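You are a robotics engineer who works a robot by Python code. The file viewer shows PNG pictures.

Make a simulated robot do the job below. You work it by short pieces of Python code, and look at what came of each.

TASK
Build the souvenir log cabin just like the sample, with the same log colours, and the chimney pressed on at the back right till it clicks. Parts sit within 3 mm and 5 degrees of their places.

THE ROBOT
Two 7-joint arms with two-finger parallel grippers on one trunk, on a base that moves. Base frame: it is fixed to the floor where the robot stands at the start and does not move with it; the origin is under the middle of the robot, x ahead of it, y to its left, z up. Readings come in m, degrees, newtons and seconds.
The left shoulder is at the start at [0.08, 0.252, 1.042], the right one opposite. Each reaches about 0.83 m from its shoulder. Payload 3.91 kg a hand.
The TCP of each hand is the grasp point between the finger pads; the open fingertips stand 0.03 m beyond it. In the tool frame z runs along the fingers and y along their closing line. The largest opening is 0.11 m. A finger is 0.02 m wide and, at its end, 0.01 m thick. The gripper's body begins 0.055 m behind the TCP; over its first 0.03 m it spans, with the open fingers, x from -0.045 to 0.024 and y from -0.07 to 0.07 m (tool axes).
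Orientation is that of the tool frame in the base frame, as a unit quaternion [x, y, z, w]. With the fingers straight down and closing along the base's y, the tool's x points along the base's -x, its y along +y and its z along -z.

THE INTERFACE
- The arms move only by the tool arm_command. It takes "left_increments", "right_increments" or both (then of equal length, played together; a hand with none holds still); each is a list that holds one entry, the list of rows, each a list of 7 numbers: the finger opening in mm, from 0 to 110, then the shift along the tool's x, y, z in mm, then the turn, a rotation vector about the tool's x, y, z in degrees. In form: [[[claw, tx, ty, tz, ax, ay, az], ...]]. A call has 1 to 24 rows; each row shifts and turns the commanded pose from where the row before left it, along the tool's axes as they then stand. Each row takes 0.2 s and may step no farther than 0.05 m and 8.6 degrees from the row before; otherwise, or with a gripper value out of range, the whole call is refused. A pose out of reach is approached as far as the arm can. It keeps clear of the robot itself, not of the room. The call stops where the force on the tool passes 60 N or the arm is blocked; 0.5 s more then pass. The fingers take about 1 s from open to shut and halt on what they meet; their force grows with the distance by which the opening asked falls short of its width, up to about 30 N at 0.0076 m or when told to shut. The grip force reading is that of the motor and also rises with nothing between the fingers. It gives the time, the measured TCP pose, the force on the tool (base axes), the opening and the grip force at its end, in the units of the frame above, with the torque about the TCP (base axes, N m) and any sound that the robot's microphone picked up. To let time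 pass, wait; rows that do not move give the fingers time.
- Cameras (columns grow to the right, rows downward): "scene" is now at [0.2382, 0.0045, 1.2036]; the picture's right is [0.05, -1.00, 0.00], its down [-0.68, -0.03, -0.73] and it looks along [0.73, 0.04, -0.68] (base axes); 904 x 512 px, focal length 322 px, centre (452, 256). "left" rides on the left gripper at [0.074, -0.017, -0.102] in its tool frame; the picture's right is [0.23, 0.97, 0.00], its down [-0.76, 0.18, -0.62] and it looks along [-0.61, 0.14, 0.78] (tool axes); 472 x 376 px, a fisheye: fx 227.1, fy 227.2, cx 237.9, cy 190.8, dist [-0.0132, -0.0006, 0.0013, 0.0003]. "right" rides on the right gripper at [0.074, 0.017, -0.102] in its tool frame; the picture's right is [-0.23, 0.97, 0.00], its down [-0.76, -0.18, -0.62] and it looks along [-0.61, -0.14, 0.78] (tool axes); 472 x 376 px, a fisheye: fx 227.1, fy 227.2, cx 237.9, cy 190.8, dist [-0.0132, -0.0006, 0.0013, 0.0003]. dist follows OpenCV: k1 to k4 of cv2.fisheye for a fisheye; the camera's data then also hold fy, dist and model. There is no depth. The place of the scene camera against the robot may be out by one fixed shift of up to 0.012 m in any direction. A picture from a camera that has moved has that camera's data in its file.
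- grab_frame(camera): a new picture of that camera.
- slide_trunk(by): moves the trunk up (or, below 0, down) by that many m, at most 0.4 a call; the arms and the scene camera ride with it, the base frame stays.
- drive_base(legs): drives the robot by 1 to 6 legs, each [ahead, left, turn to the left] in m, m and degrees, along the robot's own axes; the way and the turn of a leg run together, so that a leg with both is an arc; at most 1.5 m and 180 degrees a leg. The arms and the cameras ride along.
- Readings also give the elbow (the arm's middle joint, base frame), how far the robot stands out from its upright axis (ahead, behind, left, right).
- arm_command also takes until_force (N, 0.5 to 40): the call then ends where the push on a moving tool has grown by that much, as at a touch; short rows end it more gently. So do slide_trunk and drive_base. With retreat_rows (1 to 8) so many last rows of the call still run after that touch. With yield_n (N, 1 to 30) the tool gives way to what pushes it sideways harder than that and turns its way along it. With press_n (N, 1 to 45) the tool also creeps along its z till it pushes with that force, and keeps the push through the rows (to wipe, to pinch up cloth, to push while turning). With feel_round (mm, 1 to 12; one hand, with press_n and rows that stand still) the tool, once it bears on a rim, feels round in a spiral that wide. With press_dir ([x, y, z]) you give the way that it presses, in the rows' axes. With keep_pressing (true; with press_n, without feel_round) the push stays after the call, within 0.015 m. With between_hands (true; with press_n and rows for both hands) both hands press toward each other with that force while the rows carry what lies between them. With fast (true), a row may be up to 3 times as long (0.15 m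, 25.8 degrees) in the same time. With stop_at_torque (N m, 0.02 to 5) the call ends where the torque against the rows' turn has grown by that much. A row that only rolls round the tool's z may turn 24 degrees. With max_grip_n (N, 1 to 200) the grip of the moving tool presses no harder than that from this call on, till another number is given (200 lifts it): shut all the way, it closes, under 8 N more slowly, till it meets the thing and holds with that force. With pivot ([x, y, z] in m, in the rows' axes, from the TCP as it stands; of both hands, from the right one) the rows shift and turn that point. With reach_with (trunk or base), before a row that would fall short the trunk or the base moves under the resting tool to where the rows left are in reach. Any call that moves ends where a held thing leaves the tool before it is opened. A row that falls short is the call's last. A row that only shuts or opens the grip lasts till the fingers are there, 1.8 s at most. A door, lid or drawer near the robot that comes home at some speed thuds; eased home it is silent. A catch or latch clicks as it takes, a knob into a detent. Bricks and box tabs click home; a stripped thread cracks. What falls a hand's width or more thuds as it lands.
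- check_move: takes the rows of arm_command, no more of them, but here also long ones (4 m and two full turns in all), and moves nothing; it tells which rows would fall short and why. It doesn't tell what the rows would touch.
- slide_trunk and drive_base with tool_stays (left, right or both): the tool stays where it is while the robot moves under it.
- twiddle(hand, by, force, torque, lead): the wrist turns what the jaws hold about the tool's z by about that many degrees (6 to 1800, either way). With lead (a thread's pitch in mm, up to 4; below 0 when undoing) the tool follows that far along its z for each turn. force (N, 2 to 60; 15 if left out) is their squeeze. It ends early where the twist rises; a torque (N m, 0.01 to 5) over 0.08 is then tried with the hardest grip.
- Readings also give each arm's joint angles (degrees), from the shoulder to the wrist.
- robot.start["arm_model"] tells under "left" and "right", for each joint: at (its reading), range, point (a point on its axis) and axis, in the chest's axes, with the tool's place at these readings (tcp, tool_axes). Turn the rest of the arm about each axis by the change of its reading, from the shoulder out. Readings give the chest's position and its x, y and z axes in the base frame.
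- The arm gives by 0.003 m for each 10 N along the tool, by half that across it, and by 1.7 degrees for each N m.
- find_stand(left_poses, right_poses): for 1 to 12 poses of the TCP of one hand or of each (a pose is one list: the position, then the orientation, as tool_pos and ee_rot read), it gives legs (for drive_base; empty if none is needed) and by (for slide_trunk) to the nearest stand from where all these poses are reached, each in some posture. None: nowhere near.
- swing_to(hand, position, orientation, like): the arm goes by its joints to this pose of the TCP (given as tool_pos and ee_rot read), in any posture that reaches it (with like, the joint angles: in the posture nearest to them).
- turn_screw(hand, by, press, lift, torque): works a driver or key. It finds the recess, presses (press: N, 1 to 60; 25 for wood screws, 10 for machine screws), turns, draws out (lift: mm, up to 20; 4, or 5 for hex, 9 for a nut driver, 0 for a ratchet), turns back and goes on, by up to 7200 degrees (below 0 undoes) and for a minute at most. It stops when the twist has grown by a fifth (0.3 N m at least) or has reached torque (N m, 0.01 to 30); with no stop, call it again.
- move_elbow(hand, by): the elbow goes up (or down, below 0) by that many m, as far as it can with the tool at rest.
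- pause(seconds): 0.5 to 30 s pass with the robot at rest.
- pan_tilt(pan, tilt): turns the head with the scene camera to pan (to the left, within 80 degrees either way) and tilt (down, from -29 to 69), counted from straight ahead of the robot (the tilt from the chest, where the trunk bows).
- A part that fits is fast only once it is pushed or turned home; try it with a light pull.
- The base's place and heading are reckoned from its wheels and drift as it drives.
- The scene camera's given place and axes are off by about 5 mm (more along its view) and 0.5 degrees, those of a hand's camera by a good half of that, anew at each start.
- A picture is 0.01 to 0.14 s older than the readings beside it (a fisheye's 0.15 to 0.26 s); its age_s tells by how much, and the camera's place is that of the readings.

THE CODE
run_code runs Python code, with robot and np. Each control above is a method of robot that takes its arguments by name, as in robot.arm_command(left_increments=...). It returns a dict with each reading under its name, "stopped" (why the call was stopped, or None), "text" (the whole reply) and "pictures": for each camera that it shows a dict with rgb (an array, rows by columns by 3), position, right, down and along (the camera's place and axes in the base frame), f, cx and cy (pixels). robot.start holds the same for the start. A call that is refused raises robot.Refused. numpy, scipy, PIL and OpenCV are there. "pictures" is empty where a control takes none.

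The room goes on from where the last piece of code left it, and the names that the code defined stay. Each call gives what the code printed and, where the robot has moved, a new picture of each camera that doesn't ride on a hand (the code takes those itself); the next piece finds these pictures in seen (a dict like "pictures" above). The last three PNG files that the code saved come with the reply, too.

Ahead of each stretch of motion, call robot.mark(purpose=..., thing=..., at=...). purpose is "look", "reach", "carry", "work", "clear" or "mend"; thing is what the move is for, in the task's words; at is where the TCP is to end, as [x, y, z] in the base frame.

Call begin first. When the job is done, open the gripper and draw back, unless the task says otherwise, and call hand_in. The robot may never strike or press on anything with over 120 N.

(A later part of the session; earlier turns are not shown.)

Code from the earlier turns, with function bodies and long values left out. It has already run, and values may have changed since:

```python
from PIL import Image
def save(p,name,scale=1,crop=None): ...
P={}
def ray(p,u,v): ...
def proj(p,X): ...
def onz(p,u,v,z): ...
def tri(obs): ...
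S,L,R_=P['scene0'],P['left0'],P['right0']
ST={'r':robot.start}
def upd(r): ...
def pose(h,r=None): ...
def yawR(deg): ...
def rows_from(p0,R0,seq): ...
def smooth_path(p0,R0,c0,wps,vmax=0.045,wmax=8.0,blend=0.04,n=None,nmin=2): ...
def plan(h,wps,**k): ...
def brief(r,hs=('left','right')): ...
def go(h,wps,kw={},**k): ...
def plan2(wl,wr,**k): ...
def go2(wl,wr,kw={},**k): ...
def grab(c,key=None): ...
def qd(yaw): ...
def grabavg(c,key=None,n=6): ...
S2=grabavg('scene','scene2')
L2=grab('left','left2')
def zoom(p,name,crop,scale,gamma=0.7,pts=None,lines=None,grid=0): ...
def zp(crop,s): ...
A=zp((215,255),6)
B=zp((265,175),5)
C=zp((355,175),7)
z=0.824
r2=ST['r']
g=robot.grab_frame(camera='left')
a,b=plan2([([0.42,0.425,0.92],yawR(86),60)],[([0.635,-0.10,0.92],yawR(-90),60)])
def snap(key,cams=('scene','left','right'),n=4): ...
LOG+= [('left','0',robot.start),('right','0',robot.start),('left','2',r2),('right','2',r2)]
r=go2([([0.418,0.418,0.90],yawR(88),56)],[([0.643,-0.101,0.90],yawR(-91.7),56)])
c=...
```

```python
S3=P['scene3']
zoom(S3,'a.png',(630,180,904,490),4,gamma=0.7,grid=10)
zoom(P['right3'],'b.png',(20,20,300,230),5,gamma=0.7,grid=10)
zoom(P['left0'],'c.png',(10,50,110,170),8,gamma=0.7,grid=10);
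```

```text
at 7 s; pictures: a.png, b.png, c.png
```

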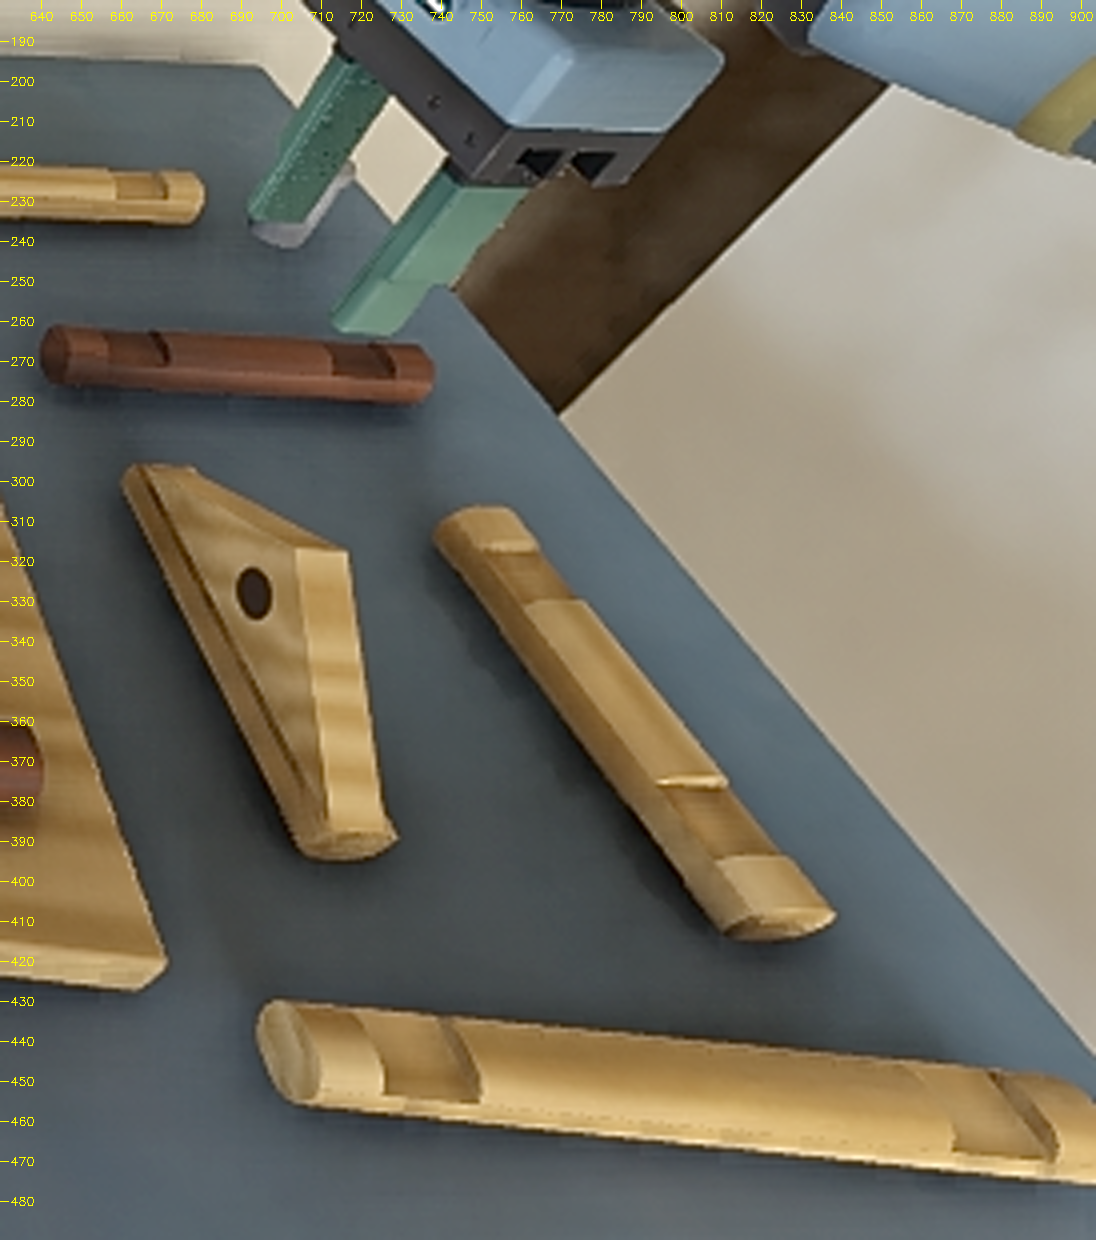

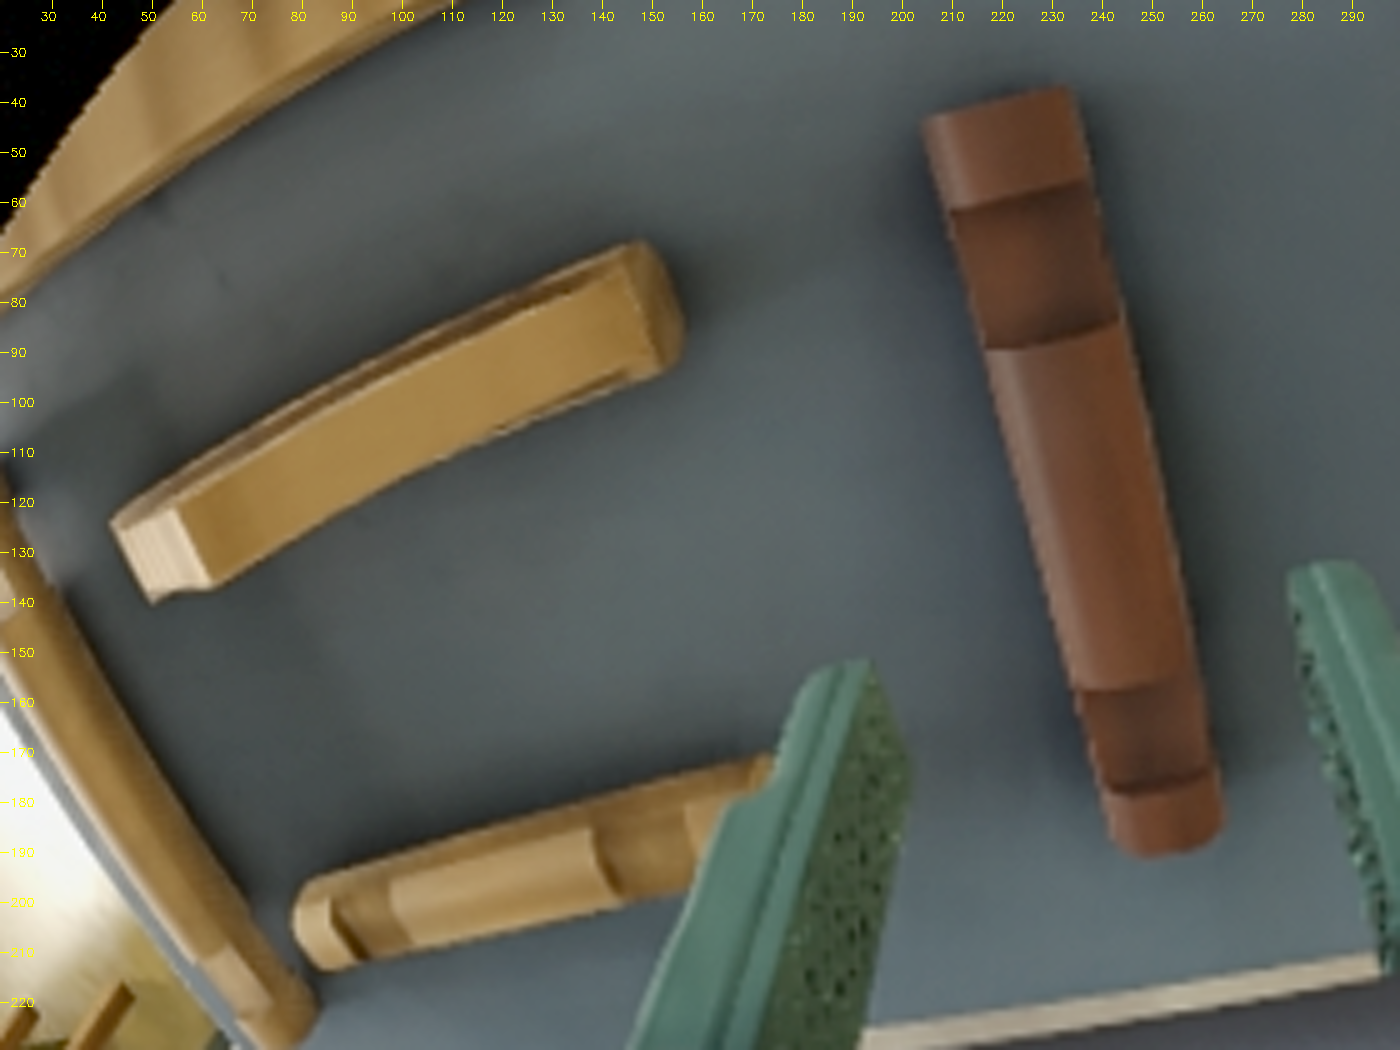

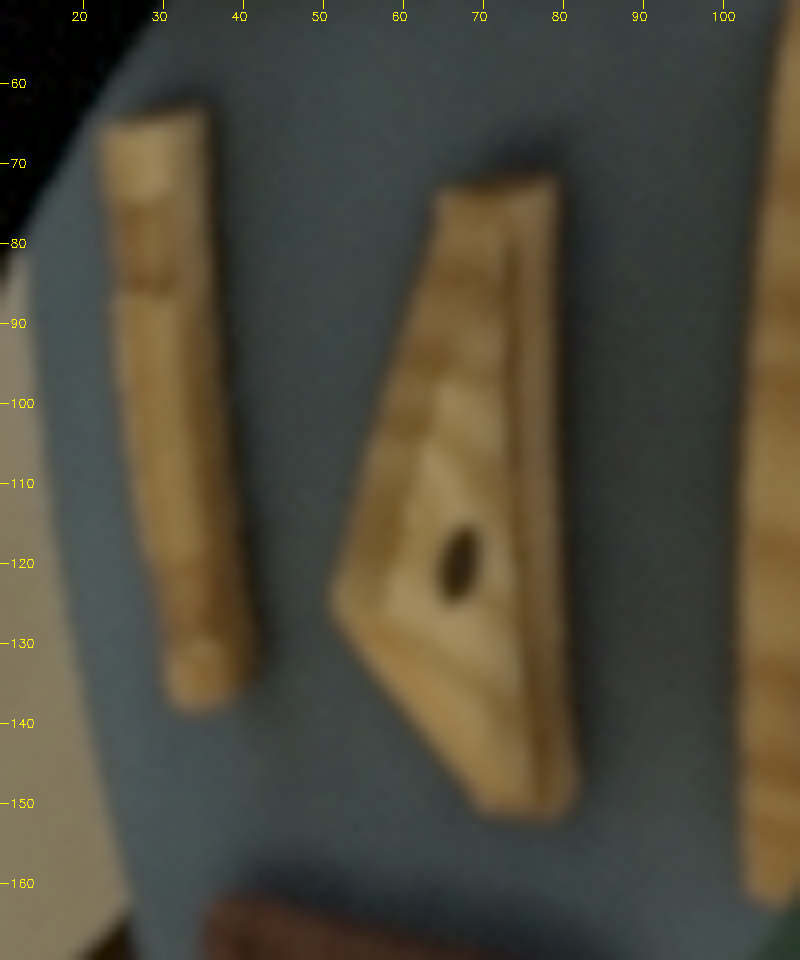

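```python
src=r'''
import numpy as np, cv2, time
from scipy.spatial.transform import Rotation as Rot
from scipy.ndimage import map_coordinates
class Par(dict):
    rec=None
    def __getitem__(s,k):
        if s.rec is not None: s.rec.add(k)
        return dict.__getitem__(s,k)
def rv(v):
    v=np.asarray(v,float); t=np.linalg.norm(v)
    K=np.array([[0,-v[2],v[1]],[v[2],0,-v[0]],[-v[1],v[0],0]])
    if t<1e-9: return np.eye(3)+K
    return np.eye(3)+np.sin(t)/t*K+(1-np.cos(t))/t**2*K@K
def rz(a): return np.array([[np.cos(a),-np.sin(a),0],[np.sin(a),np.cos(a),0],[0,0,1]])
def addp(k,v,s):
    par[k]=float(v); PRI[k]=(float(v),s)
def mount(h):
    sg=1 if h=='left' else -1
    al=np.array([-0.6073,0.1414*sg,0.7818]); al/=np.linalg.norm(al)
    ri=np.array([al[1],-al[0],0]); ri/=np.linalg.norm(ri)
    return np.stack([ri,np.cross(al,ri),al],1),np.array([MX,-MY*sg,MZ])
def camRt(p):
    M=np.stack([p['right'],p['down'],p['along']],1); U,_,V=np.linalg.svd(M)
    return U@V,np.array(p['position'],float)
def tool_of(p,h):
    Rc,tc=camRt(p); Rm,tm=mount(h); R=Rc@Rm.T
    return R,tc-R@tm
def stand(s):
    """reported frame of stand s -> world"""
    if s is None: return np.eye(3),np.zeros(3)
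    R=rz(par[s+'.a'])@rv([par[s+'.rx'],par[s+'.ry'],0]); c=np.array([0.5,0.16,0.82])
    return R,c-R@c+np.array([par[s+'.x'],par[s+'.y'],par[s+'.z']])
def v6(n): return np.array([par[n+'.'+k] for k in ('x','y','z')]),np.array([par[n+'.'+k] for k in ('rx','ry','a')])
def nomcam(v):
    R,t=v['Rt']; dt,dr=v6('v_'+v['key']); R=rv(dr)@R; t=t+dt
    Rs,ts=stand(v['stand']); return Rs@R,Rs@t+ts
def vcam(v):
    R,t=nomcam(v); dt,dr=v6('c_'+v['cam'])
    return R@rv(dr),t+R@dt
def cpic(v):
    if isinstance(v,str): v=V[v]
    R,t=vcam(v); p=dict(v['p']); p.update(position=t,right=R[:,0],down=R[:,1],along=R[:,2]); return p
def projc(p,c):
    if p.get('model')=='fisheye':
        r=np.hypot(c[:,0],c[:,1]); th=np.arctan2(r,c[:,2]); k=p['dist']
        s=th*(1+k[0]*th**2+k[1]*th**4+k[2]*th**6+k[3]*th**8)/np.maximum(r,1e-12)
        return np.stack([p['cx']+p['f']*c[:,0]*s,p['cy']+p['fy']*c[:,1]*s],1)
    z=np.maximum(c[:,2],1e-3)
    return np.stack([p['cx']+p['f']*c[:,0]/z,p['cy']+p['f']*c[:,1]/z],1)
def seg(a,b,n):
    a=np.array(a,float);b=np.array(b,float); t=(np.arange(n)+0.5)/n
    if n>=3: t=0.5+(t-0.5)*0.94
    return a+t[:,None]*(b-a),np.tile((b-a)/max(np.linalg.norm(b-a),1e-9),(n,1))
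def arcx(x,R,Hh,a0,a1,n):
    a=np.radians(a0+(a1-a0)*(np.arange(n)+0.5)/n); z=R*np.sin(a); fl=np.abs(z)>Hh
    return np.stack([np.full(n,x),R*np.cos(a),np.clip(z,-Hh,Hh)],1),np.stack([0*a,-np.sin(a),np.where(fl,0,np.cos(a))],1)
def circz(c,R,n):
    a=2*np.pi*(np.arange(n)+0.5)/n
    return np.array(c)+np.stack([R*np.cos(a),R*np.sin(a),0*a],1),np.stack([-np.sin(a),np.cos(a),0*a],1)
def silx(c,R,Hh):
    d=np.hypot(c[1],c[2]); a=np.arctan2(c[2],c[1]); b=np.arccos(min(R/d,1)); o=[]
    for q in (a+b,a-b):
        y,z=R*np.cos(q),R*np.sin(q)
        if abs(z)>Hh: z=np.sign(z)*Hh; y=np.sign(y)*np.sqrt(max(R*R-Hh*Hh,0))
        o.append((y,z))
    return o
def silz(c,cx,cy,R,z0,z1,n):
    d=np.hypot(c[0]-cx,c[1]-cy); a=np.arctan2(c[1]-cy,c[0]-cx); b=np.arccos(min(R/d,1))
    return [seg([cx+R*np.cos(q),cy+R*np.sin(q),z0],[cx+R*np.cos(q),cy+R*np.sin(q),z1],n) for q in (a+b,a-b)]
def ldims(kind):
    s='S' if kind in('short','gable') else 'L'
    return par['R'],par['Hh'],par['H'+s],par['S'+s],par['W'],par['F']
def edges(kind,c):
    E=[]
    if kind in('short','long','sill'):
        R,Hh,H,S,W,F=ldims(kind); yf=np.sqrt(R*R-F*F); af=np.degrees(np.arcsin(F/R))
        for y,z in silx(c,R,Hh):
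            if kind=='sill' and z<0: y,z=np.sign(y)*R,0.0
            E.append(seg([-S+W,y,z],[S-W,y,z],12 if kind=='short' else 20))
            for s in(-1,1):
                E.append(seg([s*(S+W),y,z],[s*H,y,z],3))
                y2,z2=(y,z) if abs(z)<F else (np.sign(y)*yf,np.sign(z)*F)
                E.append(seg([s*(S-W*.8),y2,z2],[s*(S+W*.8),y2,z2],4))
        for s in(-1,1):
            E.append(arcx(s*H,R,Hh,0,180 if kind=='sill' else 360,10 if kind=='sill' else 20))
            for w in(-W,W):
                E.append(arcx(s*S+w,R,Hh,af+8,172-af,6))
                E.append(seg([s*S+w,-yf*.8,F],[s*S+w,yf*.8,F],4))
    elif kind=='plate':
        a,b,h=par['Pa'],par['Pb'],par['Ph']; q=[(-a,-b),(a,-b),(a,b),(-a,b)]
        for z in(0,-h):
            for i in range(4): E.append(seg([*q[i],z],[*q[(i+1)%4],z],24))
    elif kind=='gable':
        R,Hh,H,S,W,F=ldims(kind); H=par['GH']; T,A,B=par['GT'],par['GA'],par['GB']
        for y,z in silx(c,R,Hh): E.append(seg([-S+W,y,z],[S-W,y,z],12))
        for s in(-1,1):
            for y in(-T,T): E.append(seg([0,y,A],[s*H,y,B],14))
            E.append(seg([s*H,-T,B],[s*H,T,B],4)); E.append(arcx(s*H,R,Hh,150,390,14))
        E.append(seg([0,-T,A],[0,T,A],5))
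    elif kind=='roof':
        L,Wd,A,B,t,rt,rh,rl=[par[k] for k in('RL','RW','RA','RB','Rt','Rrt','Rrh','Rrl')]
        n=np.array([A-B,Wd]); n=n/np.linalg.norm(n)*t
        for s in(-1,1):
            E.append(seg([-L,s*Wd,B],[L,s*Wd,B],24)); E.append(seg([-L,s*(Wd-n[0]),B-n[1]],[L,s*(Wd-n[0]),B-n[1]],24))
            E.append(seg([-rl,s*rt,rh],[rl,s*rt,rh],24)); E.append(seg([s*rl,-rt,rh],[s*rl,rt,rh],3))
            zb=A+(B-A)*rt/Wd
            E.append(seg([-rl,s*rt,zb],[rl,s*rt,zb],24))
            for e in(-1,1):
                E.append(seg([e*L,s*rt,zb],[e*L,s*Wd,B],14)); E.append(seg([e*L,s*(rt-n[0]),zb-n[1]],[e*L,s*(Wd-n[0]),B-n[1]],14))
                E.append(seg([e*rl,s*rt,zb],[e*rl,s*rt,rh],3))
        x,y=par['Kx'],par['Ky']
        E.append(circz([x,y,par['Kz']],par['KR'],20)); E+=silz(c,x,y,par['Kr'],par['Kz']+.001,par['Kz']+par['Kh']-.002,4)
    elif kind=='chim':
        E+=silz(c,0,0,par['CR'],0.002,par['CH']-par['Cc']-.002,10)
        E.append(circz([0,0,0],par['CR'],20)); E.append(circz([0,0,par['CH']],par['CR2'],24))
    return np.concatenate([e[0] for e in E]),np.concatenate([e[1] for e in E])
def inside(kind,X,m):
    x,y,z=np.abs(X[...,0]),np.abs(X[...,1]),X[...,2]
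    if kind in('short','long','sill'):
        R,Hh,H,S,W,F=ldims(kind)
        o=(x<H+m)&(y*y+z*z<(R+m)**2)&(np.abs(z)<Hh+m)&~((np.abs(x-S)<W-m)&(np.abs(z)>F+m))
        return o&(z>-m) if kind=='sill' else o
    if kind=='plate': return (x<par['Pa']+m)&(y<par['Pb']+m)&(z<-0.0003)&(z>-par['Ph'])
    if kind=='gable':
        R,Hh,H,S,W,F=ldims(kind); H=par['GH']; top=par['GA']+(par['GB']-par['GA'])*x/H
        return (x<H+m)&(z<top+m)&((y*y+z*z<(R+m)**2)|((y<par['GT']+m)&(z>0)))&~((np.abs(x-S)<W-m)&(z<-F-m))
    if kind=='roof':
        top=par['RA']+(par['RB']-par['RA'])*y/par['RW']; rr=np.hypot(X[...,0]-par['Kx'],X[...,1]-par['Ky'])
        sl=(par['RA']-par['RB'])/par['RW']
        o=(x<par['RL']+m)&((y-par['RW'])-sl*(z-par['RB'])<m)&(z<top+m)&(z>top-par['Rt']*1.15-m)
        o|=(x<par['Rrl']+m)&(y<par['Rrt']+m)&(z<par['Rrh']+m)&(z>top-.002)
        o|=(z>top-.001)&(((rr<par['KR']+m)&(z<par['Kz']+m))|((rr<par['Kr']+m)&(z<par['Kz']+par['Kh']+m)))
        return o
    if kind=='chim':
        r=np.hypot(x,y); return (z<par['CH']+m)&(((r<par['CR']+m)&(z>-m))|((r<par['CR2']+m)&(z>par['CH']-par['Cc']-m)))
def opose(n,v=None):
    o=OB[n]
    if o['on']=='table':
        z={'plate':lambda:par['Ph'],'roof':lambda:0,'chim':lambda:0}.get(o['kind'],lambda:par['Hh'])()
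        return rz(par[n+'.a']),np.array([par[n+'.x'],par[n+'.y'],par['zt']+z])
    if o['on']=='sill':
        R,t=opose(o['plate']); return R@rz(np.pi/2),t+R@np.array([par['Ox']+o['s']*par['SS'],par['Oy'],0])
    dt,dr=v6(n); Rl=rz(dr[2])@rv([dr[0],dr[1],0])
    if o['on']=='cabin':
        R,t=opose(v['plate'] if v else PLATE[0]); return R@Rl,t+R@(dt+np.array([par['Ox'],par['Oy'],0]))
    h=o['on']; Rc,tc=nomcam(V[h+v['snap']]); Rm,tm=mount(h); R=Rc@Rm.T; t=tc-R@tm
    Fl=np.diag([1.,-1,-1])
    return R@Fl@Rl,t+R@dt
def robot_inside(v,X):
    o=np.zeros(X.shape[:-1],bool)
    for h,(R,t,w,el,sh) in v['hands'].items():
        Y=(X-t)@R; x,y,z=Y[...,0],np.abs(Y[...,1]),Y[...,2]; m=0.003 if v['cam']==h else 0.007
        o|=(np.abs(x)<0.012+m+np.clip(-z,0,1)*.1)&(y>w/2-0.002)&(y<w/2+0.017+m)&(z<0.03+m)&(z>-0.06)
        if v['cam']==h: o|=(x>-0.045)&(x<0.026)&(y<0.076)&(z<-0.049)&(z>-0.2)
        else:
            o|=(x>-0.055)&(x<0.035)&(y<0.085)&(z<-0.046)&(z>-0.11)
            o|=(np.hypot(x,y)<0.06)&(z<-0.09)&(z>-0.25)
            o|=(x>0)&(x<0.1)&(y<0.04)&(z<-0.085)&(z>-0.14)
            wr=t-R[:,2]*0.19
            for a,b in((wr,el),(el,sh)):
                d=b-a; u=np.clip(((X-a)@d)/(d@d),0,1); o|=np.linalg.norm(X-a-u[...,None]*d,axis=-1)<0.07
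    return o
STEPS=np.concatenate([np.arange(0.0012,0.03,0.001),np.arange(0.03,0.16,0.0025)])
def visible(v,n,Xw,tc):
    d=tc-Xw; L=np.linalg.norm(d,axis=1); d=d/L[:,None]
    Q=Xw[:,None]+d[:,None]*np.minimum(STEPS[None],L[:,None]-0.01)[...,None]; ok=np.ones(len(Xw),bool)
    for m in v['objs']:
        R,t=opose(m,v)
        if np.linalg.norm(t-Xw.mean(0))>0.33: continue
        Y=(Q-t)@R
        if m==n or OB[m]['kind']=='plate': ok&=~inside(OB[m]['kind'],Y,-0.00015).any(1)
        else: ok&=~inside(OB[m]['kind'],Y,0.0012).any(1)
    Q=Xw[:,None]+d[:,None]*(np.linspace(0,1,130)[None]*(L[:,None]-0.012))[...,None]
    Rs,ts=stand(v['stand'])
    return ok&~robot_inside(v,(Q-ts)@Rs)
def model_px(v,n,tang=False):
    Rc,tc=vcam(v); R,t=opose(n,v); X,T=edges(OB[n]['kind'],(tc-t)@R); Xw=X@R.T+t
    c=(Xw-tc)@Rc; u=projc(v['p'],c)
    if not tang: return u
    u2=projc(v['p'],(Xw+T@R.T*1e-4-tc)@Rc); d=u2-u; ln=np.linalg.norm(d,axis=1)
    return u,d/np.maximum(ln,1e-9)[:,None],Xw,tc,c,ln*1e4*np.linalg.norm(c,axis=1)/v['p']['f']
def assoc(v,n,rad):
    u,d,Xw,tc,c,fs=model_px(v,n,True); H,W=v['img'].shape[:2]
    ok=(u[:,0]>3)&(u[:,0]<W-4)&(u[:,1]>3)&(u[:,1]<H-4)&(c[:,2]>0.02)&(fs>0.25)
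    if v['cam']!='scene': ok&=np.hypot(u[:,0]-v['p']['cx'],u[:,1]-v['p']['cy'])<240
    idx=np.where(ok)[0]
    if len(idx)==0: return None
    idx=idx[visible(v,n,Xw[idx],tc)]
    if len(idx)==0: return None
    u,d=u[idx],d[idx]; nr=np.stack([-d[:,1],d[:,0]],1); s=np.arange(-rad-1,rad+1.01,0.25)
    pr=0
    for k in(-1,0,1):
        q=u[:,None]+nr[:,None]*s[None,:,None]+d[:,None]*k
        pr=pr+np.stack([map_coordinates(v['sp'][ch],[q[...,1],q[...,0]],order=3,prefilter=False,mode='nearest') for ch in range(3)],-1)/3
    g=np.linalg.norm(pr[:,4:]-pr[:,:-4],axis=-1); s=s[2:-2]
    pk=np.zeros_like(g,bool); pk[:,1:-1]=(g[:,1:-1]>=g[:,:-2])&(g[:,1:-1]>g[:,2:])
    sc=g*pk*np.exp(-0.5*(s/(rad*0.8))**2); j=np.clip(sc.argmax(1),1,len(s)-2); i=np.arange(len(j))
    a,b,cc=g[i,j-1],g[i,j],g[i,j+1]; off=s[j]+0.25*np.clip(0.5*(a-cc)/np.minimum(a-2*b+cc,-1e-9),-1,1)
    w=np.clip((b-3)/12,0,1)*(sc.max(1)>0)
    # an inner edge that lies close beside another edge cannot be told from it
    D=u[None]-u[:,None]; dn=np.abs((D*nr[:,None]).sum(-1)); dt=np.abs((D*d[:,None]).sum(-1)); pl=np.abs(d@d.T)>0.8
    far=np.linalg.norm(Xw[idx][None]-Xw[idx][:,None],axis=-1)>0.002
    amb=((dn>0.5)&(dn<(2.6 if v['cam']=='left' else 1.9))&(dt<4)&pl&far).any(1)
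    w=w*np.where(amb,0.3,1)
    return dict(v=v,n=n,idx=idx,q=u+nr*off[:,None],nr=nr,w=w)
def resid(b): return ((model_px(b['v'],b['n'])[b['idx']]-b['q'])*b['nr']).sum(1)
def fit(keys,free=None,rads=(3,2,1.5),only=None,show=True,sig=0.6):
    for rad in rads:
        Bs=[b for k in keys for n in V[k]['objs'] if (only is None or n in only) and n not in V[k].get('skip',()) for b in [assoc(V[k],n,rad)] if b is not None and b['w'].sum()>1]
        Js=[]; names={}
        for b in Bs:
            par.rec=set(); r=resid(b); dep=[k for k in par.rec if PRI[k][1]>0 and (free is None or free(k))]; par.rec=None
            J=np.zeros((len(r),len(dep)))
            for i,k in enumerate(dep):
                x=par[k]; par[k]=x+1e-5; J[:,i]=(resid(b)-r)/1e-5; par[k]=x; names.setdefault(k,len(names))
            J[np.abs(J)>2e4]=0
            Js.append((r,J,[names[k] for k in dep]))
        N=len(names); ks=list(names); dx=np.zeros(N)
        for it in range(6):
            H=np.diag([1/PRI[k][1]**2 for k in ks]); g=np.array([(par[k]-PRI[k][0])/PRI[k][1]**2 for k in ks])
            for b,(r,J,ix) in zip(Bs,Js):
                if not ix: continue
                e=r+J@dx[ix]; w=b['w']/(1+(e/max(0.45,rad*0.3))**2)/(sig*(1.4 if b['v']['cam']=='left' else 1))**2
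                H[np.ix_(ix,ix)]+=J.T@(J*w[:,None]); g[ix]+=J.T@(w*r)
            dx=-np.linalg.solve(H,g)
        for k,x in zip(ks,dx): par[k]=par[k]+x
    SD.update(dict(zip(ks,np.sqrt(np.diag(np.linalg.inv(H))))))
    if show:
        o={}
        for b in Bs: o.setdefault(b['v']['key'],[]).extend(np.abs(resid(b))[b['w']>0.5])
        print('fit',{k:(len(x),round(float(np.median(x)),2)) for k,x in o.items() if len(x)})
    return Bs
def overlay(key,name,crop=None,scale=3,gamma=0.7,only=None):
    v=V[key]; H,W=v['img'].shape[:2]; crop=crop or (0,0,W,H)
    a=((v['p']['rgb'][crop[1]:crop[3],crop[0]:crop[2]]/255.)**gamma*255).astype(np.uint8)
    a=cv2.resize(a,None,fx=scale,fy=scale,interpolation=cv2.INTER_CUBIC)
    for n in v['objs']:
        if only and n not in only: continue
        b=assoc(v,n,1.5)
        if b is None: continue
        for q in model_px(v,n)[b['idx']]:
            cv2.circle(a,(int(((q[0]-crop[0]+.5)*scale-.5)*16),int(((q[1]-crop[1]+.5)*scale-.5)*16)),20,(255,0,255) if OB[n]['on'] in('left','right') else (0,255,0),-1,cv2.LINE_AA,4)
    if name: Image.fromarray(a).save(name)
    return a
def add6(n,vals,st,sr):
    st=np.broadcast_to(st,3); sr=np.broadcast_to(sr,3)
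    for k,x,s in zip(('x','y','z','rx','ry','a'),vals,list(st)+list(np.radians(sr))): addp(n+'.'+k,x,s)
def add_views(snap,r,st,objs,cams=('scene','left','right'),tools=None):
    from scipy.ndimage import spline_filter
    hands={}
    for h in('left','right'):
        R,t=tool_of(P[h+snap],h)
        hands[h]=(R,t,r[h+'_gripper_width'],np.array(r[h+'_elbow']),np.array(r['chest position'])+np.array(r['chest axes'][1])*(0.252 if h=='left' else -0.252))
    for c in cams:
        k=c+snap; p=P[k]; g=(p['rgb']/255.)**0.8*255
        m=g.mean(-1,keepdims=True); img=(m+(g-m)*1.6)/np.sqrt(3)*1.4
        V[k]=dict(key=k,cam=c,snap=snap,p=p,Rt=camRt(p),stand=st,objs=list(objs),hands=hands,img=img,sp=[spline_filter(img[...,i],3,mode='nearest') for i in range(3)],plate=PLATE[0])
        add6('v_'+k,[0]*6,0.0003,0.04)
def show(pre):
    print(', '.join('%s=%.2f(%.2f)'%(k,*(np.array([par[k],SD.get(k,0)])*(57.2958 if k.split('.')[-1] in('a','rx','ry') else 1000))) for k in par if (pre(k) if callable(pre) else k.startswith(pre))))
'''
open('fitlib.py','w').write(src); exec(src)
MX,MY,MZ=0.074,0.0172,-0.102
par=Par(); PRI={}; SD={}; V={}; OB={}; PLATE=['plate']
for k,(v,s) in dict(zt=(.794,.005),R=(.012,.001),Hh=(.011,.001),HS=(.075,.002),HL=(.1,.002),SS=(.046,.002),SL=(.071,.002),W=(.0128,.001),F=(.0055,.001),Pa=(.1,.003),Pb=(.126,.003),Ph=(.019,.003),Ox=(0,.004),Oy=(0,.002),
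  GH=(.075,.003),GT=(.008,.002),GA=(.05,.006),GB=(.008,.003),RL=(.105,.01),RW=(.085,.01),RA=(.053,.01),RB=(.004,.002),Rt=(.004,.001),Rrt=(.006,.002),Rrh=(.07,.01),Rrl=(.1,.01),Kx=(-.055,.01),Ky=(-.035,.01),Kz=(.055,.01),KR=(.012,.002),Kr=(.004,.001),Kh=(.012,.003),CR=(.012,.002),CR2=(.014,.002),CH=(.045,.006),Cc=(.006,.002)).items(): addp(k,v,s)
add6('c_scene',[0]*6,0.007,0.6); add6('c_left',[0]*6,0.003,0.35); add6('c_right',[0]*6,0.003,0.35)
add6('st0',[0]*6,[0.005,0.005,0.0002],[0.02,0.02,0.5])
Z=zp((630,180),4); Bq=zp((20,20),5); Lq=zp((0,0),3); R3=P['right3']; L3=P['left3']
print('apex',tri([(S3,*Z(297,548)),(R3,*Bq(178,507)),(L,*zp((10,50),8)(385,620))]),tri([(S3,*Z(348,552)),(R3,*Bq(215,585))]))
print('gable ends',onz(S3,*Z(345,843),.805),onz(R3,*Bq(660,305),.805),onz(S,*C(190,403),.805),onz(S,*C(147,98),.813))
print('lsB',onz(S3,*Z(778,922),.805),onz(S3,*Z(480,515),.81)); print('llF',onz(S3,*Z(288,1052),.805),onz(R3,*Bq(290,1030),.805))
print('peg top',tri([(S2,*B(259,518)),(L2,396/2,355/2),(L3,*Lq(275,608))]))
print('boss',tri([(S2,*B(273,550)),(L3,*Lq(290,587))]))
print('ridge',tri([(S2,*B(793,462)),(L3,*Lq(130,143)),(S,*A(128,55))]), onz(S2,*B(106,435),.865))
print('roof corners',[onz(S2,*B(*q),.798) for q in [(64,755),(770,800),(832,435),(255,403)]])
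print('chim top',tri([(S,*C(1432,290)),(R3,*Lq(1083,548))]))
```

```text
apex (array([ 0.5087, -0.0271,  0.8617]), [2.6, 1.1, 2.9]) (array([ 0.5061, -0.0419,  0.8599]), [0.5, 0.5])
gable ends [ 0.4347 -0.0335  0.805 ] [ 0.5799 -0.0372  0.805 ] [0.7247 0.166  0.805 ] [0.8707 0.2093 0.813 ]
lsB [ 0.4165 -0.1501  0.805 ] [ 0.565  -0.1499  0.81  ]
llF [0.373  0.0148 0.805 ] [ 0.3566 -0.1804  0.805 ]
peg top (array([0.5508, 0.498 , 0.8614]), [3.7, 4.5, 2.1])
boss (array([0.5547, 0.5045, 0.8405]), [0.9, 0.9])
ridge (array([0.5737, 0.3486, 0.863 ]), [2.3, 2.3, 3.8]) [0.5755 0.5561 0.865 ]
roof corners [array([0.5064, 0.563 , 0.798 ]), array([0.5013, 0.3496, 0.798 ]), array([0.655 , 0.3465, 0.798 ]), array([0.6614, 0.5613, 0.798 ])]
chim top (array([ 0.7516, -0.1759,  0.8349]), [1.6, 1.6])
at 7 s; pictures: none, as the robot has not moved
```

```python
def addt(n,kind,x,y,a):
    OB[n]=dict(kind=kind,on='table'); addp(n+'.x',x,.02); addp(n+'.y',y,.02); addp(n+'.a',np.radians(a),.2)
addt('plate','plate',.498,.163,-3.7)
OB['sillF']=dict(kind='sill',on='sill',plate='plate',s=-1); OB['sillB']=dict(kind='sill',on='sill',plate='plate',s=1)
for a in [('dsA','short',.4178,.418,88),('dsB','short',.643,-.101,88.3),('llB','long',.7612,-.0344,89),('lsA','short',.6832,.3513,88),('dl1','long',.7411,.4053,90),('dl2','long',.83,.3456,88),('lsB','short',.491,-.15,0),('llF','long',.365,-.085,85.2),('gR','gable',.508,-.035,-1.5),('gL','gable',.797,.187,16.5),('roof','roof',.581,.455,88.5),('chim','chim',.75,-.177,0)]: addt(*a)
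for k,(v,s) in dict(Kx=(.048,.01),Ky=(.03,.01),Kz=(.048,.01),RW=(.077,.005),RL=(.107,.005),GA=(.055,.005),CH=(.041,.005),Rrl=(.104,.005),Kh=(.014,.003)).items(): addp(k,v,s)
ALL0=list(OB)
r1=dict(robot.start); r1['left_elbow']=[0.2478,0.4906,1.2082]; r1['right_elbow']=[0.4058,-0.3221,1.0746]
add_views('0',robot.start,'st0',ALL0); add_views('1',r1,'st0',ALL0); add_views('2',r2,None,ALL0); add_views('3',ST['r'],None,ALL0)
KEYS=[c+s for s in '023' for c in('scene','left','right')]
t=time.time(); fit(KEYS,rads=(6,5,4),free=lambda k:'.' in k and not k.startswith('v_') or k=='zt'); print(time.time()-t)
fit(KEYS,rads=(3,2,2)); print(time.time()-t)
show(lambda k:not k.startswith('v_'))
overlay('scene3','a.png',(280,170,904,490),3);overlay('left3','b.png',(0,0,360,240),4);overlay('right3','c.png',(0,0,440,240),4);
```

```text
Traceback (most recent call last):
  File "code15", line 12, in <module>
    t=time.time(); fit(KEYS,rads=(6,5,4),free=lambda k:'.' in k and not k.startswith('v_') or k=='zt'); print(time.time()-t)
                   ~~~^^^^^^^^^^^^^^^^^^^^^^^^^^^^^^^^^^^^^^^^^^^^^^^^^^^^^^^^^^^^^^^^^^^^^^^^^^^^^^^^
ValueError: operands could not be broadcast together with shapes (192,) (192,130)
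at 7 s; pictures: none, as the robot has not moved
```

```python
src=src.replace("return ok&~robot_inside(v,(Q-ts)@Rs)","return ok&~robot_inside(v,(Q-ts)@Rs).any(1)"); exec(src)
t=time.time(); fit(KEYS,rads=(6,5,4),free=lambda k:'.' in k and not k.startswith('v_') or k=='zt'); print(time.time()-t)
fit(KEYS,rads=(3,2,2)); print(time.time()-t)
show(lambda k:not k.startswith('v_'))
overlay('scene3','a.png',(280,170,904,490),3);overlay('left3','b.png',(0,0,360,240),4);overlay('right3','c.png',(0,0,440,240),4);
```

```text
fit {'scene0': (576, 0.67), 'left0': (547, 0.59), 'right0': (326, 0.46), 'scene2': (434, 0.41), 'left2': (405, 0.65), 'right2': (241, 0.62), 'scene3': (1054, 0.54), 'left3': (158, 0.59), 'right3': (419, 0.63)}
4.956122636795044
fit {'scene0': (577, 0.24), 'left0': (548, 0.33), 'right0': (365, 0.17), 'scene2': (467, 0.16), 'left2': (420, 0.29), 'right2': (270, 0.25), 'scene3': (1036, 0.2), 'left3': (164, 0.22), 'right3': (428, 0.17)}
10.712485790252686
zt=797.12(1.90), R=12.72(0.03), Hh=11.34(0.11), HS=73.22(0.11), HL=98.43(0.12), SS=45.16(0.07), SL=70.25(0.10), W=12.40(0.06), F=6.31(0.15), Pa=97.91(0.15), Pb=124.01(0.14), Ph=23.70(0.21), Ox=2.56(0.13), Oy=-1.00(0.14), GH=73.32(0.16), GT=8.26(0.08), GA=51.70(0.21), GB=6.03(0.22), RL=105.68(0.19), RW=77.48(0.15), RA=54.87(0.41), RB=7.33(0.36), Rt=2.93(0.59), Rrt=5.48(0.13), Rrh=70.36(0.34), Rrl=104.89(0.32), Kx=45.56(0.42), Ky=33.72(0.65), Kz=53.68(0.78), KR=12.73(0.23), Kr=4.09(0.25), Kh=14.00(3.00), CR=12.08(0.17), CR2=13.08(0.32), CH=42.91(0.63), Cc=6.00(2.00), c_scene.x=-0.72(0.46), c_scene.y=-2.76(1.44), c_scene.z=2.91(1.34), c_scene.rx=0.07(0.04), c_scene.ry=0.18(0.05), c_scene.a=0.43(0.05), c_left.x=2.42(0.41), c_left.y=-3.09(1.25), c_left.z=-0.86(1.50), c_left.rx=-0.17(0.08), c_left.ry=0.11(0.06), c_left.a=-0.01(0.05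), c_right.x=1.40(0.41), c_right.y=-0.36(1.25), c_right.z=-0.41(1.50), c_right.rx=-0.03(0.08), c_right.ry=-0.05(0.05), c_right.a=0.07(0.05), st0.x=0.20(0.38), st0.y=2.48(0.39), st0.z=-0.02(0.17), st0.rx=-0.00(0.02), st0.ry=0.01(0.02), st0.a=0.06(0.04), plate.x=499.13(0.31), plate.y=165.56(0.27), plate.a=-4.05(0.06), dsA.x=422.92(0.34), dsA.y=416.08(0.33), dsA.a=87.16(0.10), dsB.x=645.12(0.40), dsB.y=-95.41(0.39), dsB.a=87.75(0.12), llB.x=763.33(0.46), llB.y=-31.15(0.47), llB.a=88.49(0.14), lsA.x=686.10(0.46), lsA.y=349.15(0.39), lsA.a=87.31(0.23), dl1.x=744.57(0.55), dl1.y=402.43(0.46), dl1.a=89.34(0.22), dl2.x=832.89(0.63), dl2.y=343.09(0.49), dl2.a=87.33(0.21), lsB.x=487.92(0.39), lsB.y=-143.83(0.36), lsB.a=-0.51(0.13), llF.x=369.05(0.34), llF.y=-79.08(0.34), llF.a=86.99(0.08), gR.x=508.13(0.34), gR.y=-33.16(0.31), gR.a=-2.30(0.12), gL.x=802.11(0.59), gL.y=186.78(0.46), gL.a=14.98(0.26), roof.x=582.95(0.47), roof.y=452.08(0.37), roof.a=88.02(0.09), chim.x=750.67(0.55), chim.y=-173.01(0.63), chim.a=-0.00(11.46)
at 7 s; pictures: a.png, b.png, c.png
```

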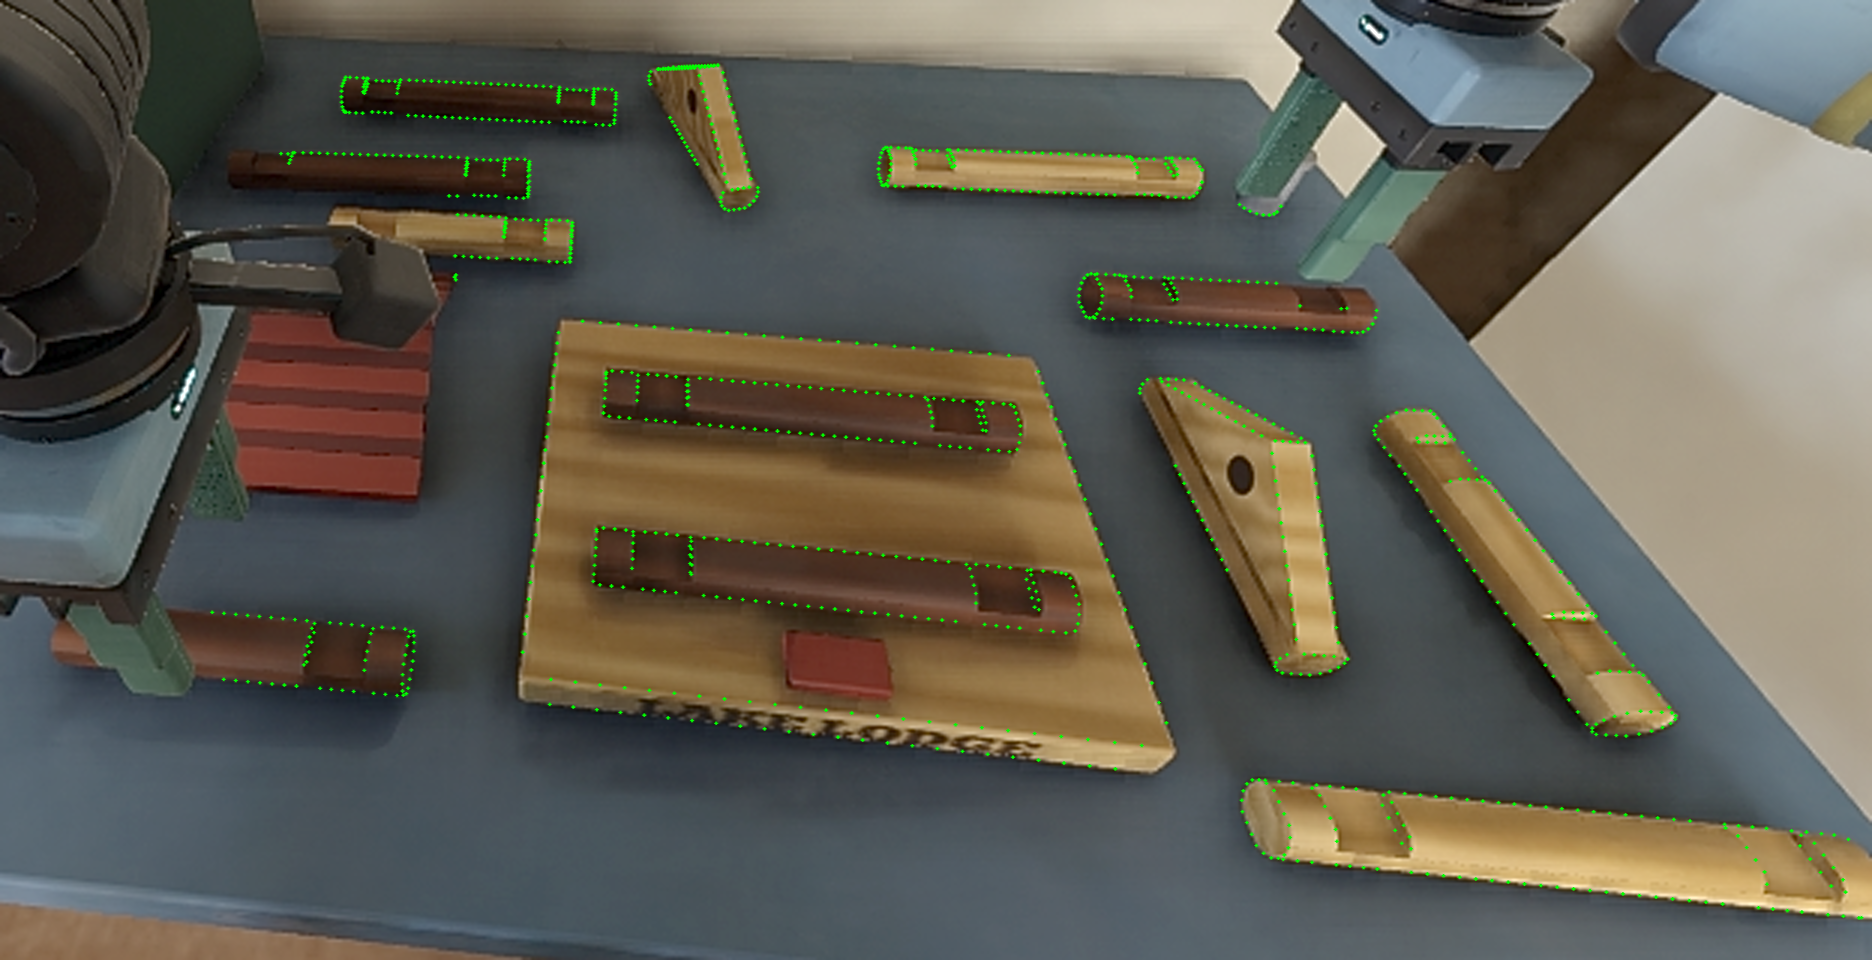

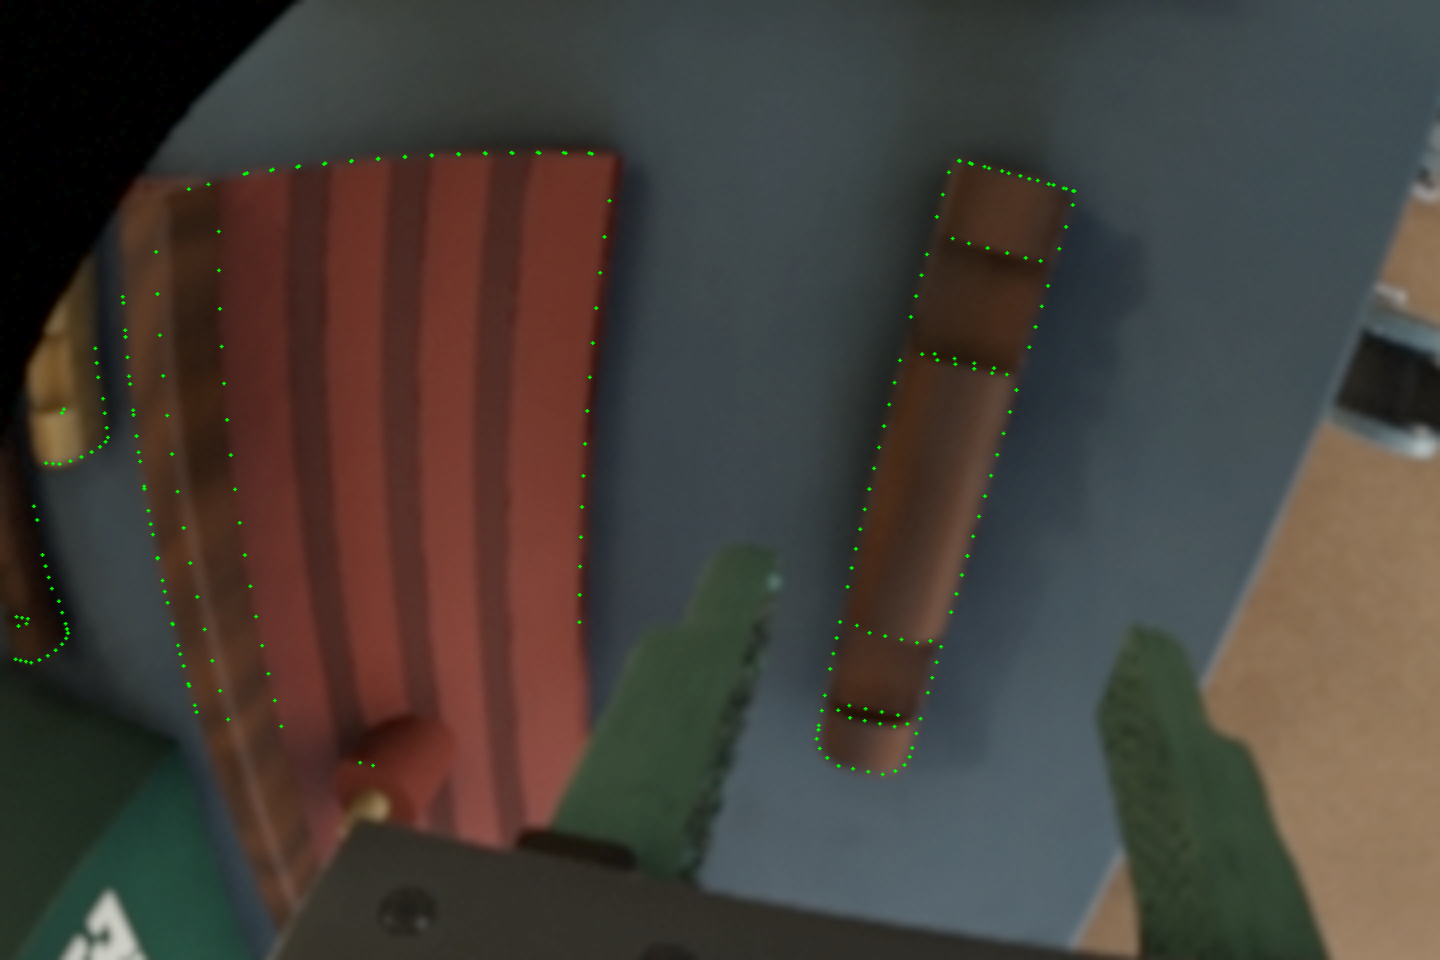

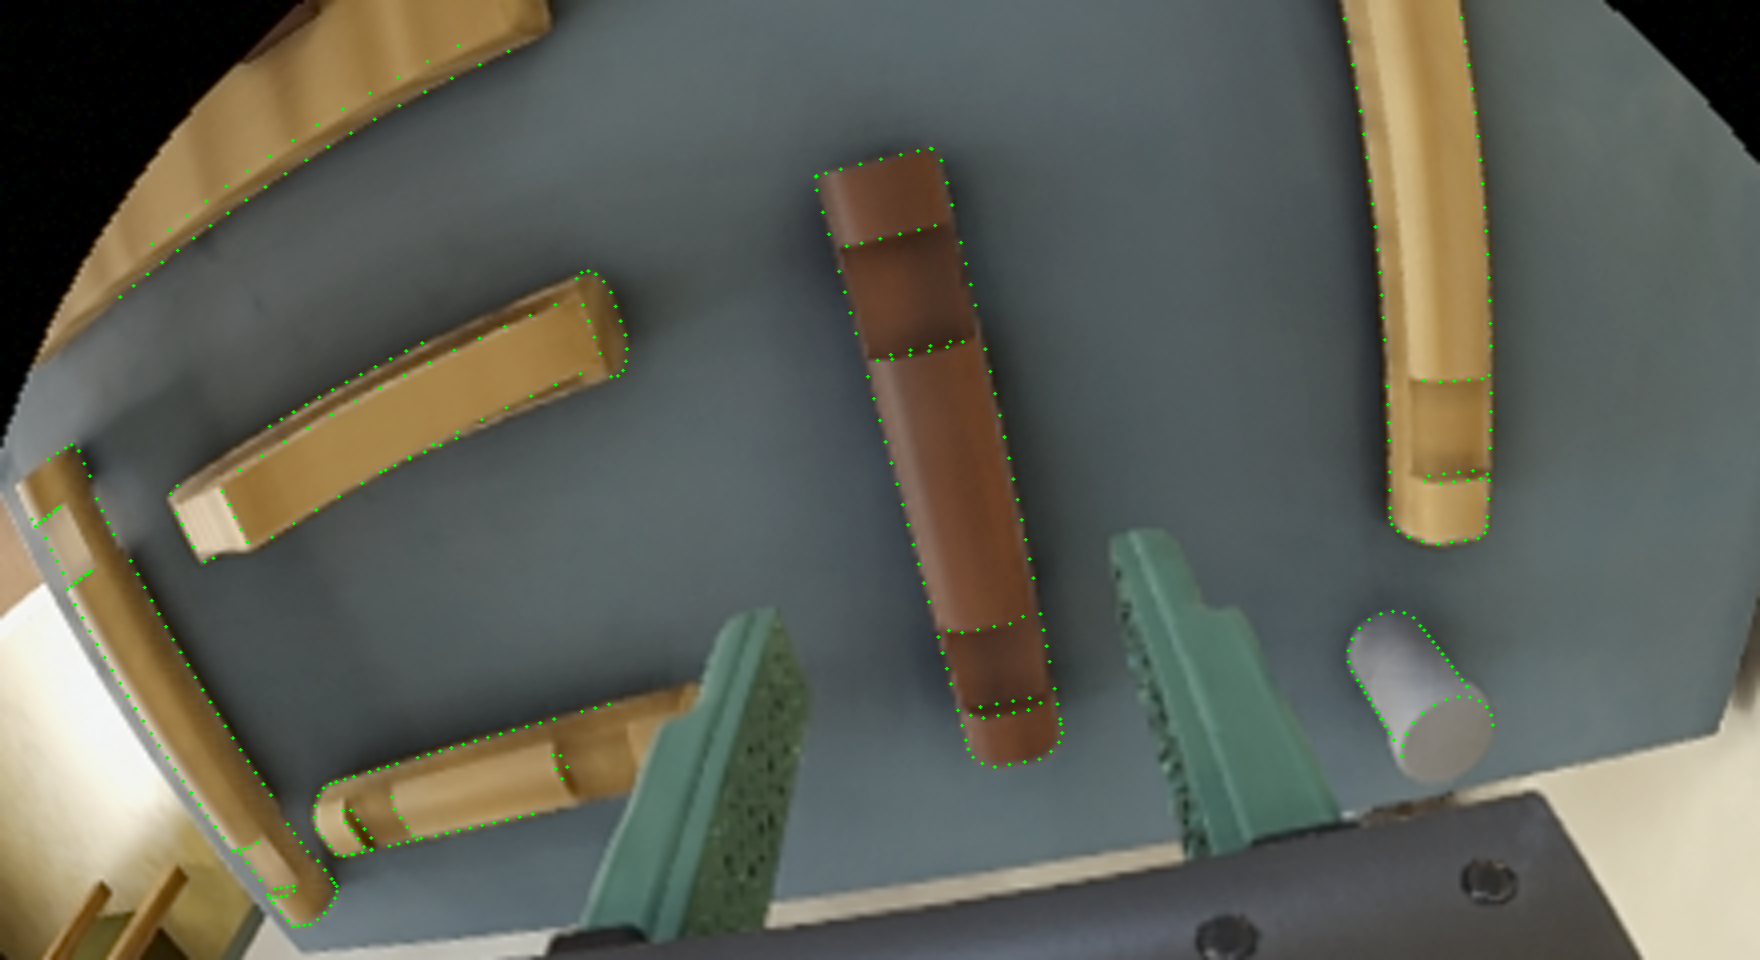

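```python
src=src.replace("par['Ox']+o['s']*par['SS'],par['Oy'],0]","par['Ox']+o['s']*par['SS'],par['Oy'],par['Oz']]").replace("np.array([par['Ox'],par['Oy'],0])","np.array([par['Ox'],par['Oy'],par['Oz']])")
src=src.replace("if kind=='sill' and z<0: y,z=np.sign(y)*R,0.0","if kind=='sill' and z<-par['Oz']: y,z=np.sign(y)*np.sqrt(R*R-par['Oz']**2),-par['Oz']").replace("o&(z>-m) if kind=='sill'","o&(z>-m-par['Oz']) if kind=='sill'")
exec(src); addp('Oz',0.005,0.003); par['Ph']=0.018; par['Ox']=0; par['Oy']=0; par['Pa']=.099; par['Pb']=.125; par['plate.x']=.5015; par['plate.y']=.1645
fit(KEYS,rads=(3,2,2,1.5)); show(lambda k:not k.startswith('v_'))
def fingerlines(v,hs=('left','right')):
    o=[]
    Rs,ts=stand(v['stand'])
    for h in hs:
        R,t,w,_,_=v['hands'][h]; w=v.get('w',w)
        for s in(-1,1):
            q=np.array([[.01,s*w/2,.03],[-.01,s*w/2,.03],[-.01,s*(w/2+.01),.03],[.01,s*(w/2+.01),.03],[.01,s*w/2,.03],[.01,s*w/2,0.01],[.01,s*w/2,-0.01],[-.01,s*w/2,-.01],[-.01,s*w/2,.01],[-.01,s*w/2,.03]])
            o.append((q@R.T+t)@Rs.T+ts)
    return o
for k in('left3','right3','scene3'): V[k]['w']=0.056
a=zoom(cpic('left3'),None,(130,110,340,250),4,lines=fingerlines(V['left3'],['left']));b=zoom(cpic('right3'),None,(130,110,340,250),4,lines=fingerlines(V['right3'],['right']))
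Image.fromarray(np.hstack([a,b])).save('a.png')
a=zoom(cpic('scene3'),None,(680,190,780,280),6,lines=fingerlines(V['scene3']));b=zoom(cpic('scene0'),None,(100,205,300,295),6,lines=fingerlines(V['scene0']))
Image.fromarray(np.hstack([a,b])).save('b.png')
overlay('scene0','c.png',(80,240,460,420),5);
```

```text
fit {'scene0': (562, 0.17), 'left0': (536, 0.33), 'right0': (369, 0.14), 'scene2': (465, 0.15), 'left2': (401, 0.32), 'right2': (262, 0.19), 'scene3': (1024, 0.14), 'left3': (163, 0.19), 'right3': (424, 0.18)}
zt=797.36(1.90), R=12.56(0.03), Hh=11.56(0.12), HS=73.13(0.11), HL=98.03(0.12), SS=45.12(0.06), SL=70.05(0.10), W=12.40(0.06), F=6.26(0.14), Pa=98.44(0.15), Pb=124.56(0.14), Ph=21.51(0.24), Ox=-0.48(0.21), Oy=-0.23(0.13), GH=73.29(0.16), GT=8.21(0.08), GA=51.47(0.22), GB=5.93(0.23), RL=105.51(0.19), RW=77.28(0.16), RA=55.05(0.42), RB=7.52(0.37), Rt=3.00(0.60), Rrt=5.46(0.14), Rrh=70.51(0.35), Rrl=104.68(0.33), Kx=45.60(0.44), Ky=33.41(0.69), Kz=53.63(0.82), KR=12.74(0.24), Kr=4.09(0.25), Kh=14.00(3.00), CR=12.04(0.16), CR2=13.11(0.29), CH=42.89(0.59), Cc=6.00(2.00), c_scene.x=-1.24(0.45), c_scene.y=-3.63(1.44), c_scene.z=3.26(1.34), c_scene.rx=-0.01(0.04), c_scene.ry=0.21(0.05), c_scene.a=0.40(0.05), c_left.x=2.30(0.42), c_left.y=-2.69(1.25), c_left.z=-0.91(1.50), c_left.rx=-0.12(0.08), c_left.ry=0.11(0.06), c_left.a=-0.02(0.05), c_right.x=1.20(0.41), c_right.y=-1.15(1.26), c_right.z=-0.44(1.50), c_right.rx=-0.23(0.08), c_right.ry=-0.04(0.05), c_right.a=0.05(0.05), st0.x=0.34(0.38), st0.y=2.88(0.39), st0.z=-0.05(0.17), st0.rx=-0.00(0.02), st0.ry=0.00(0.02), st0.a=0.05(0.04), plate.x=500.59(0.32), plate.y=165.17(0.28), plate.a=-4.04(0.06), dsA.x=423.02(0.34), dsA.y=416.15(0.33), dsA.a=87.13(0.10), dsB.x=644.99(0.40), dsB.y=-95.19(0.39), dsB.a=87.73(0.12), llB.x=762.66(0.46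), llB.y=-30.81(0.47), llB.a=88.57(0.14), lsA.x=685.65(0.47), lsA.y=349.16(0.40), lsA.a=87.32(0.24), dl1.x=743.89(0.56), dl1.y=402.17(0.47), dl1.a=89.40(0.22), dl2.x=831.85(0.63), dl2.y=342.98(0.50), dl2.a=87.41(0.21), lsB.x=488.06(0.40), lsB.y=-143.70(0.36), lsB.a=-0.42(0.14), llF.x=369.30(0.34), llF.y=-79.01(0.34), llF.a=86.99(0.08), gR.x=508.32(0.35), gR.y=-33.12(0.31), gR.a=-2.24(0.12), gL.x=801.37(0.60), gL.y=187.11(0.46), gL.a=15.01(0.25), roof.x=582.80(0.48), roof.y=452.05(0.38), roof.a=88.03(0.09), chim.x=750.41(0.55), chim.y=-172.70(0.63), chim.a=-0.00(11.46), Oz=6.31(0.29)
at 7 s; pictures: a.png, b.png, c.png
```

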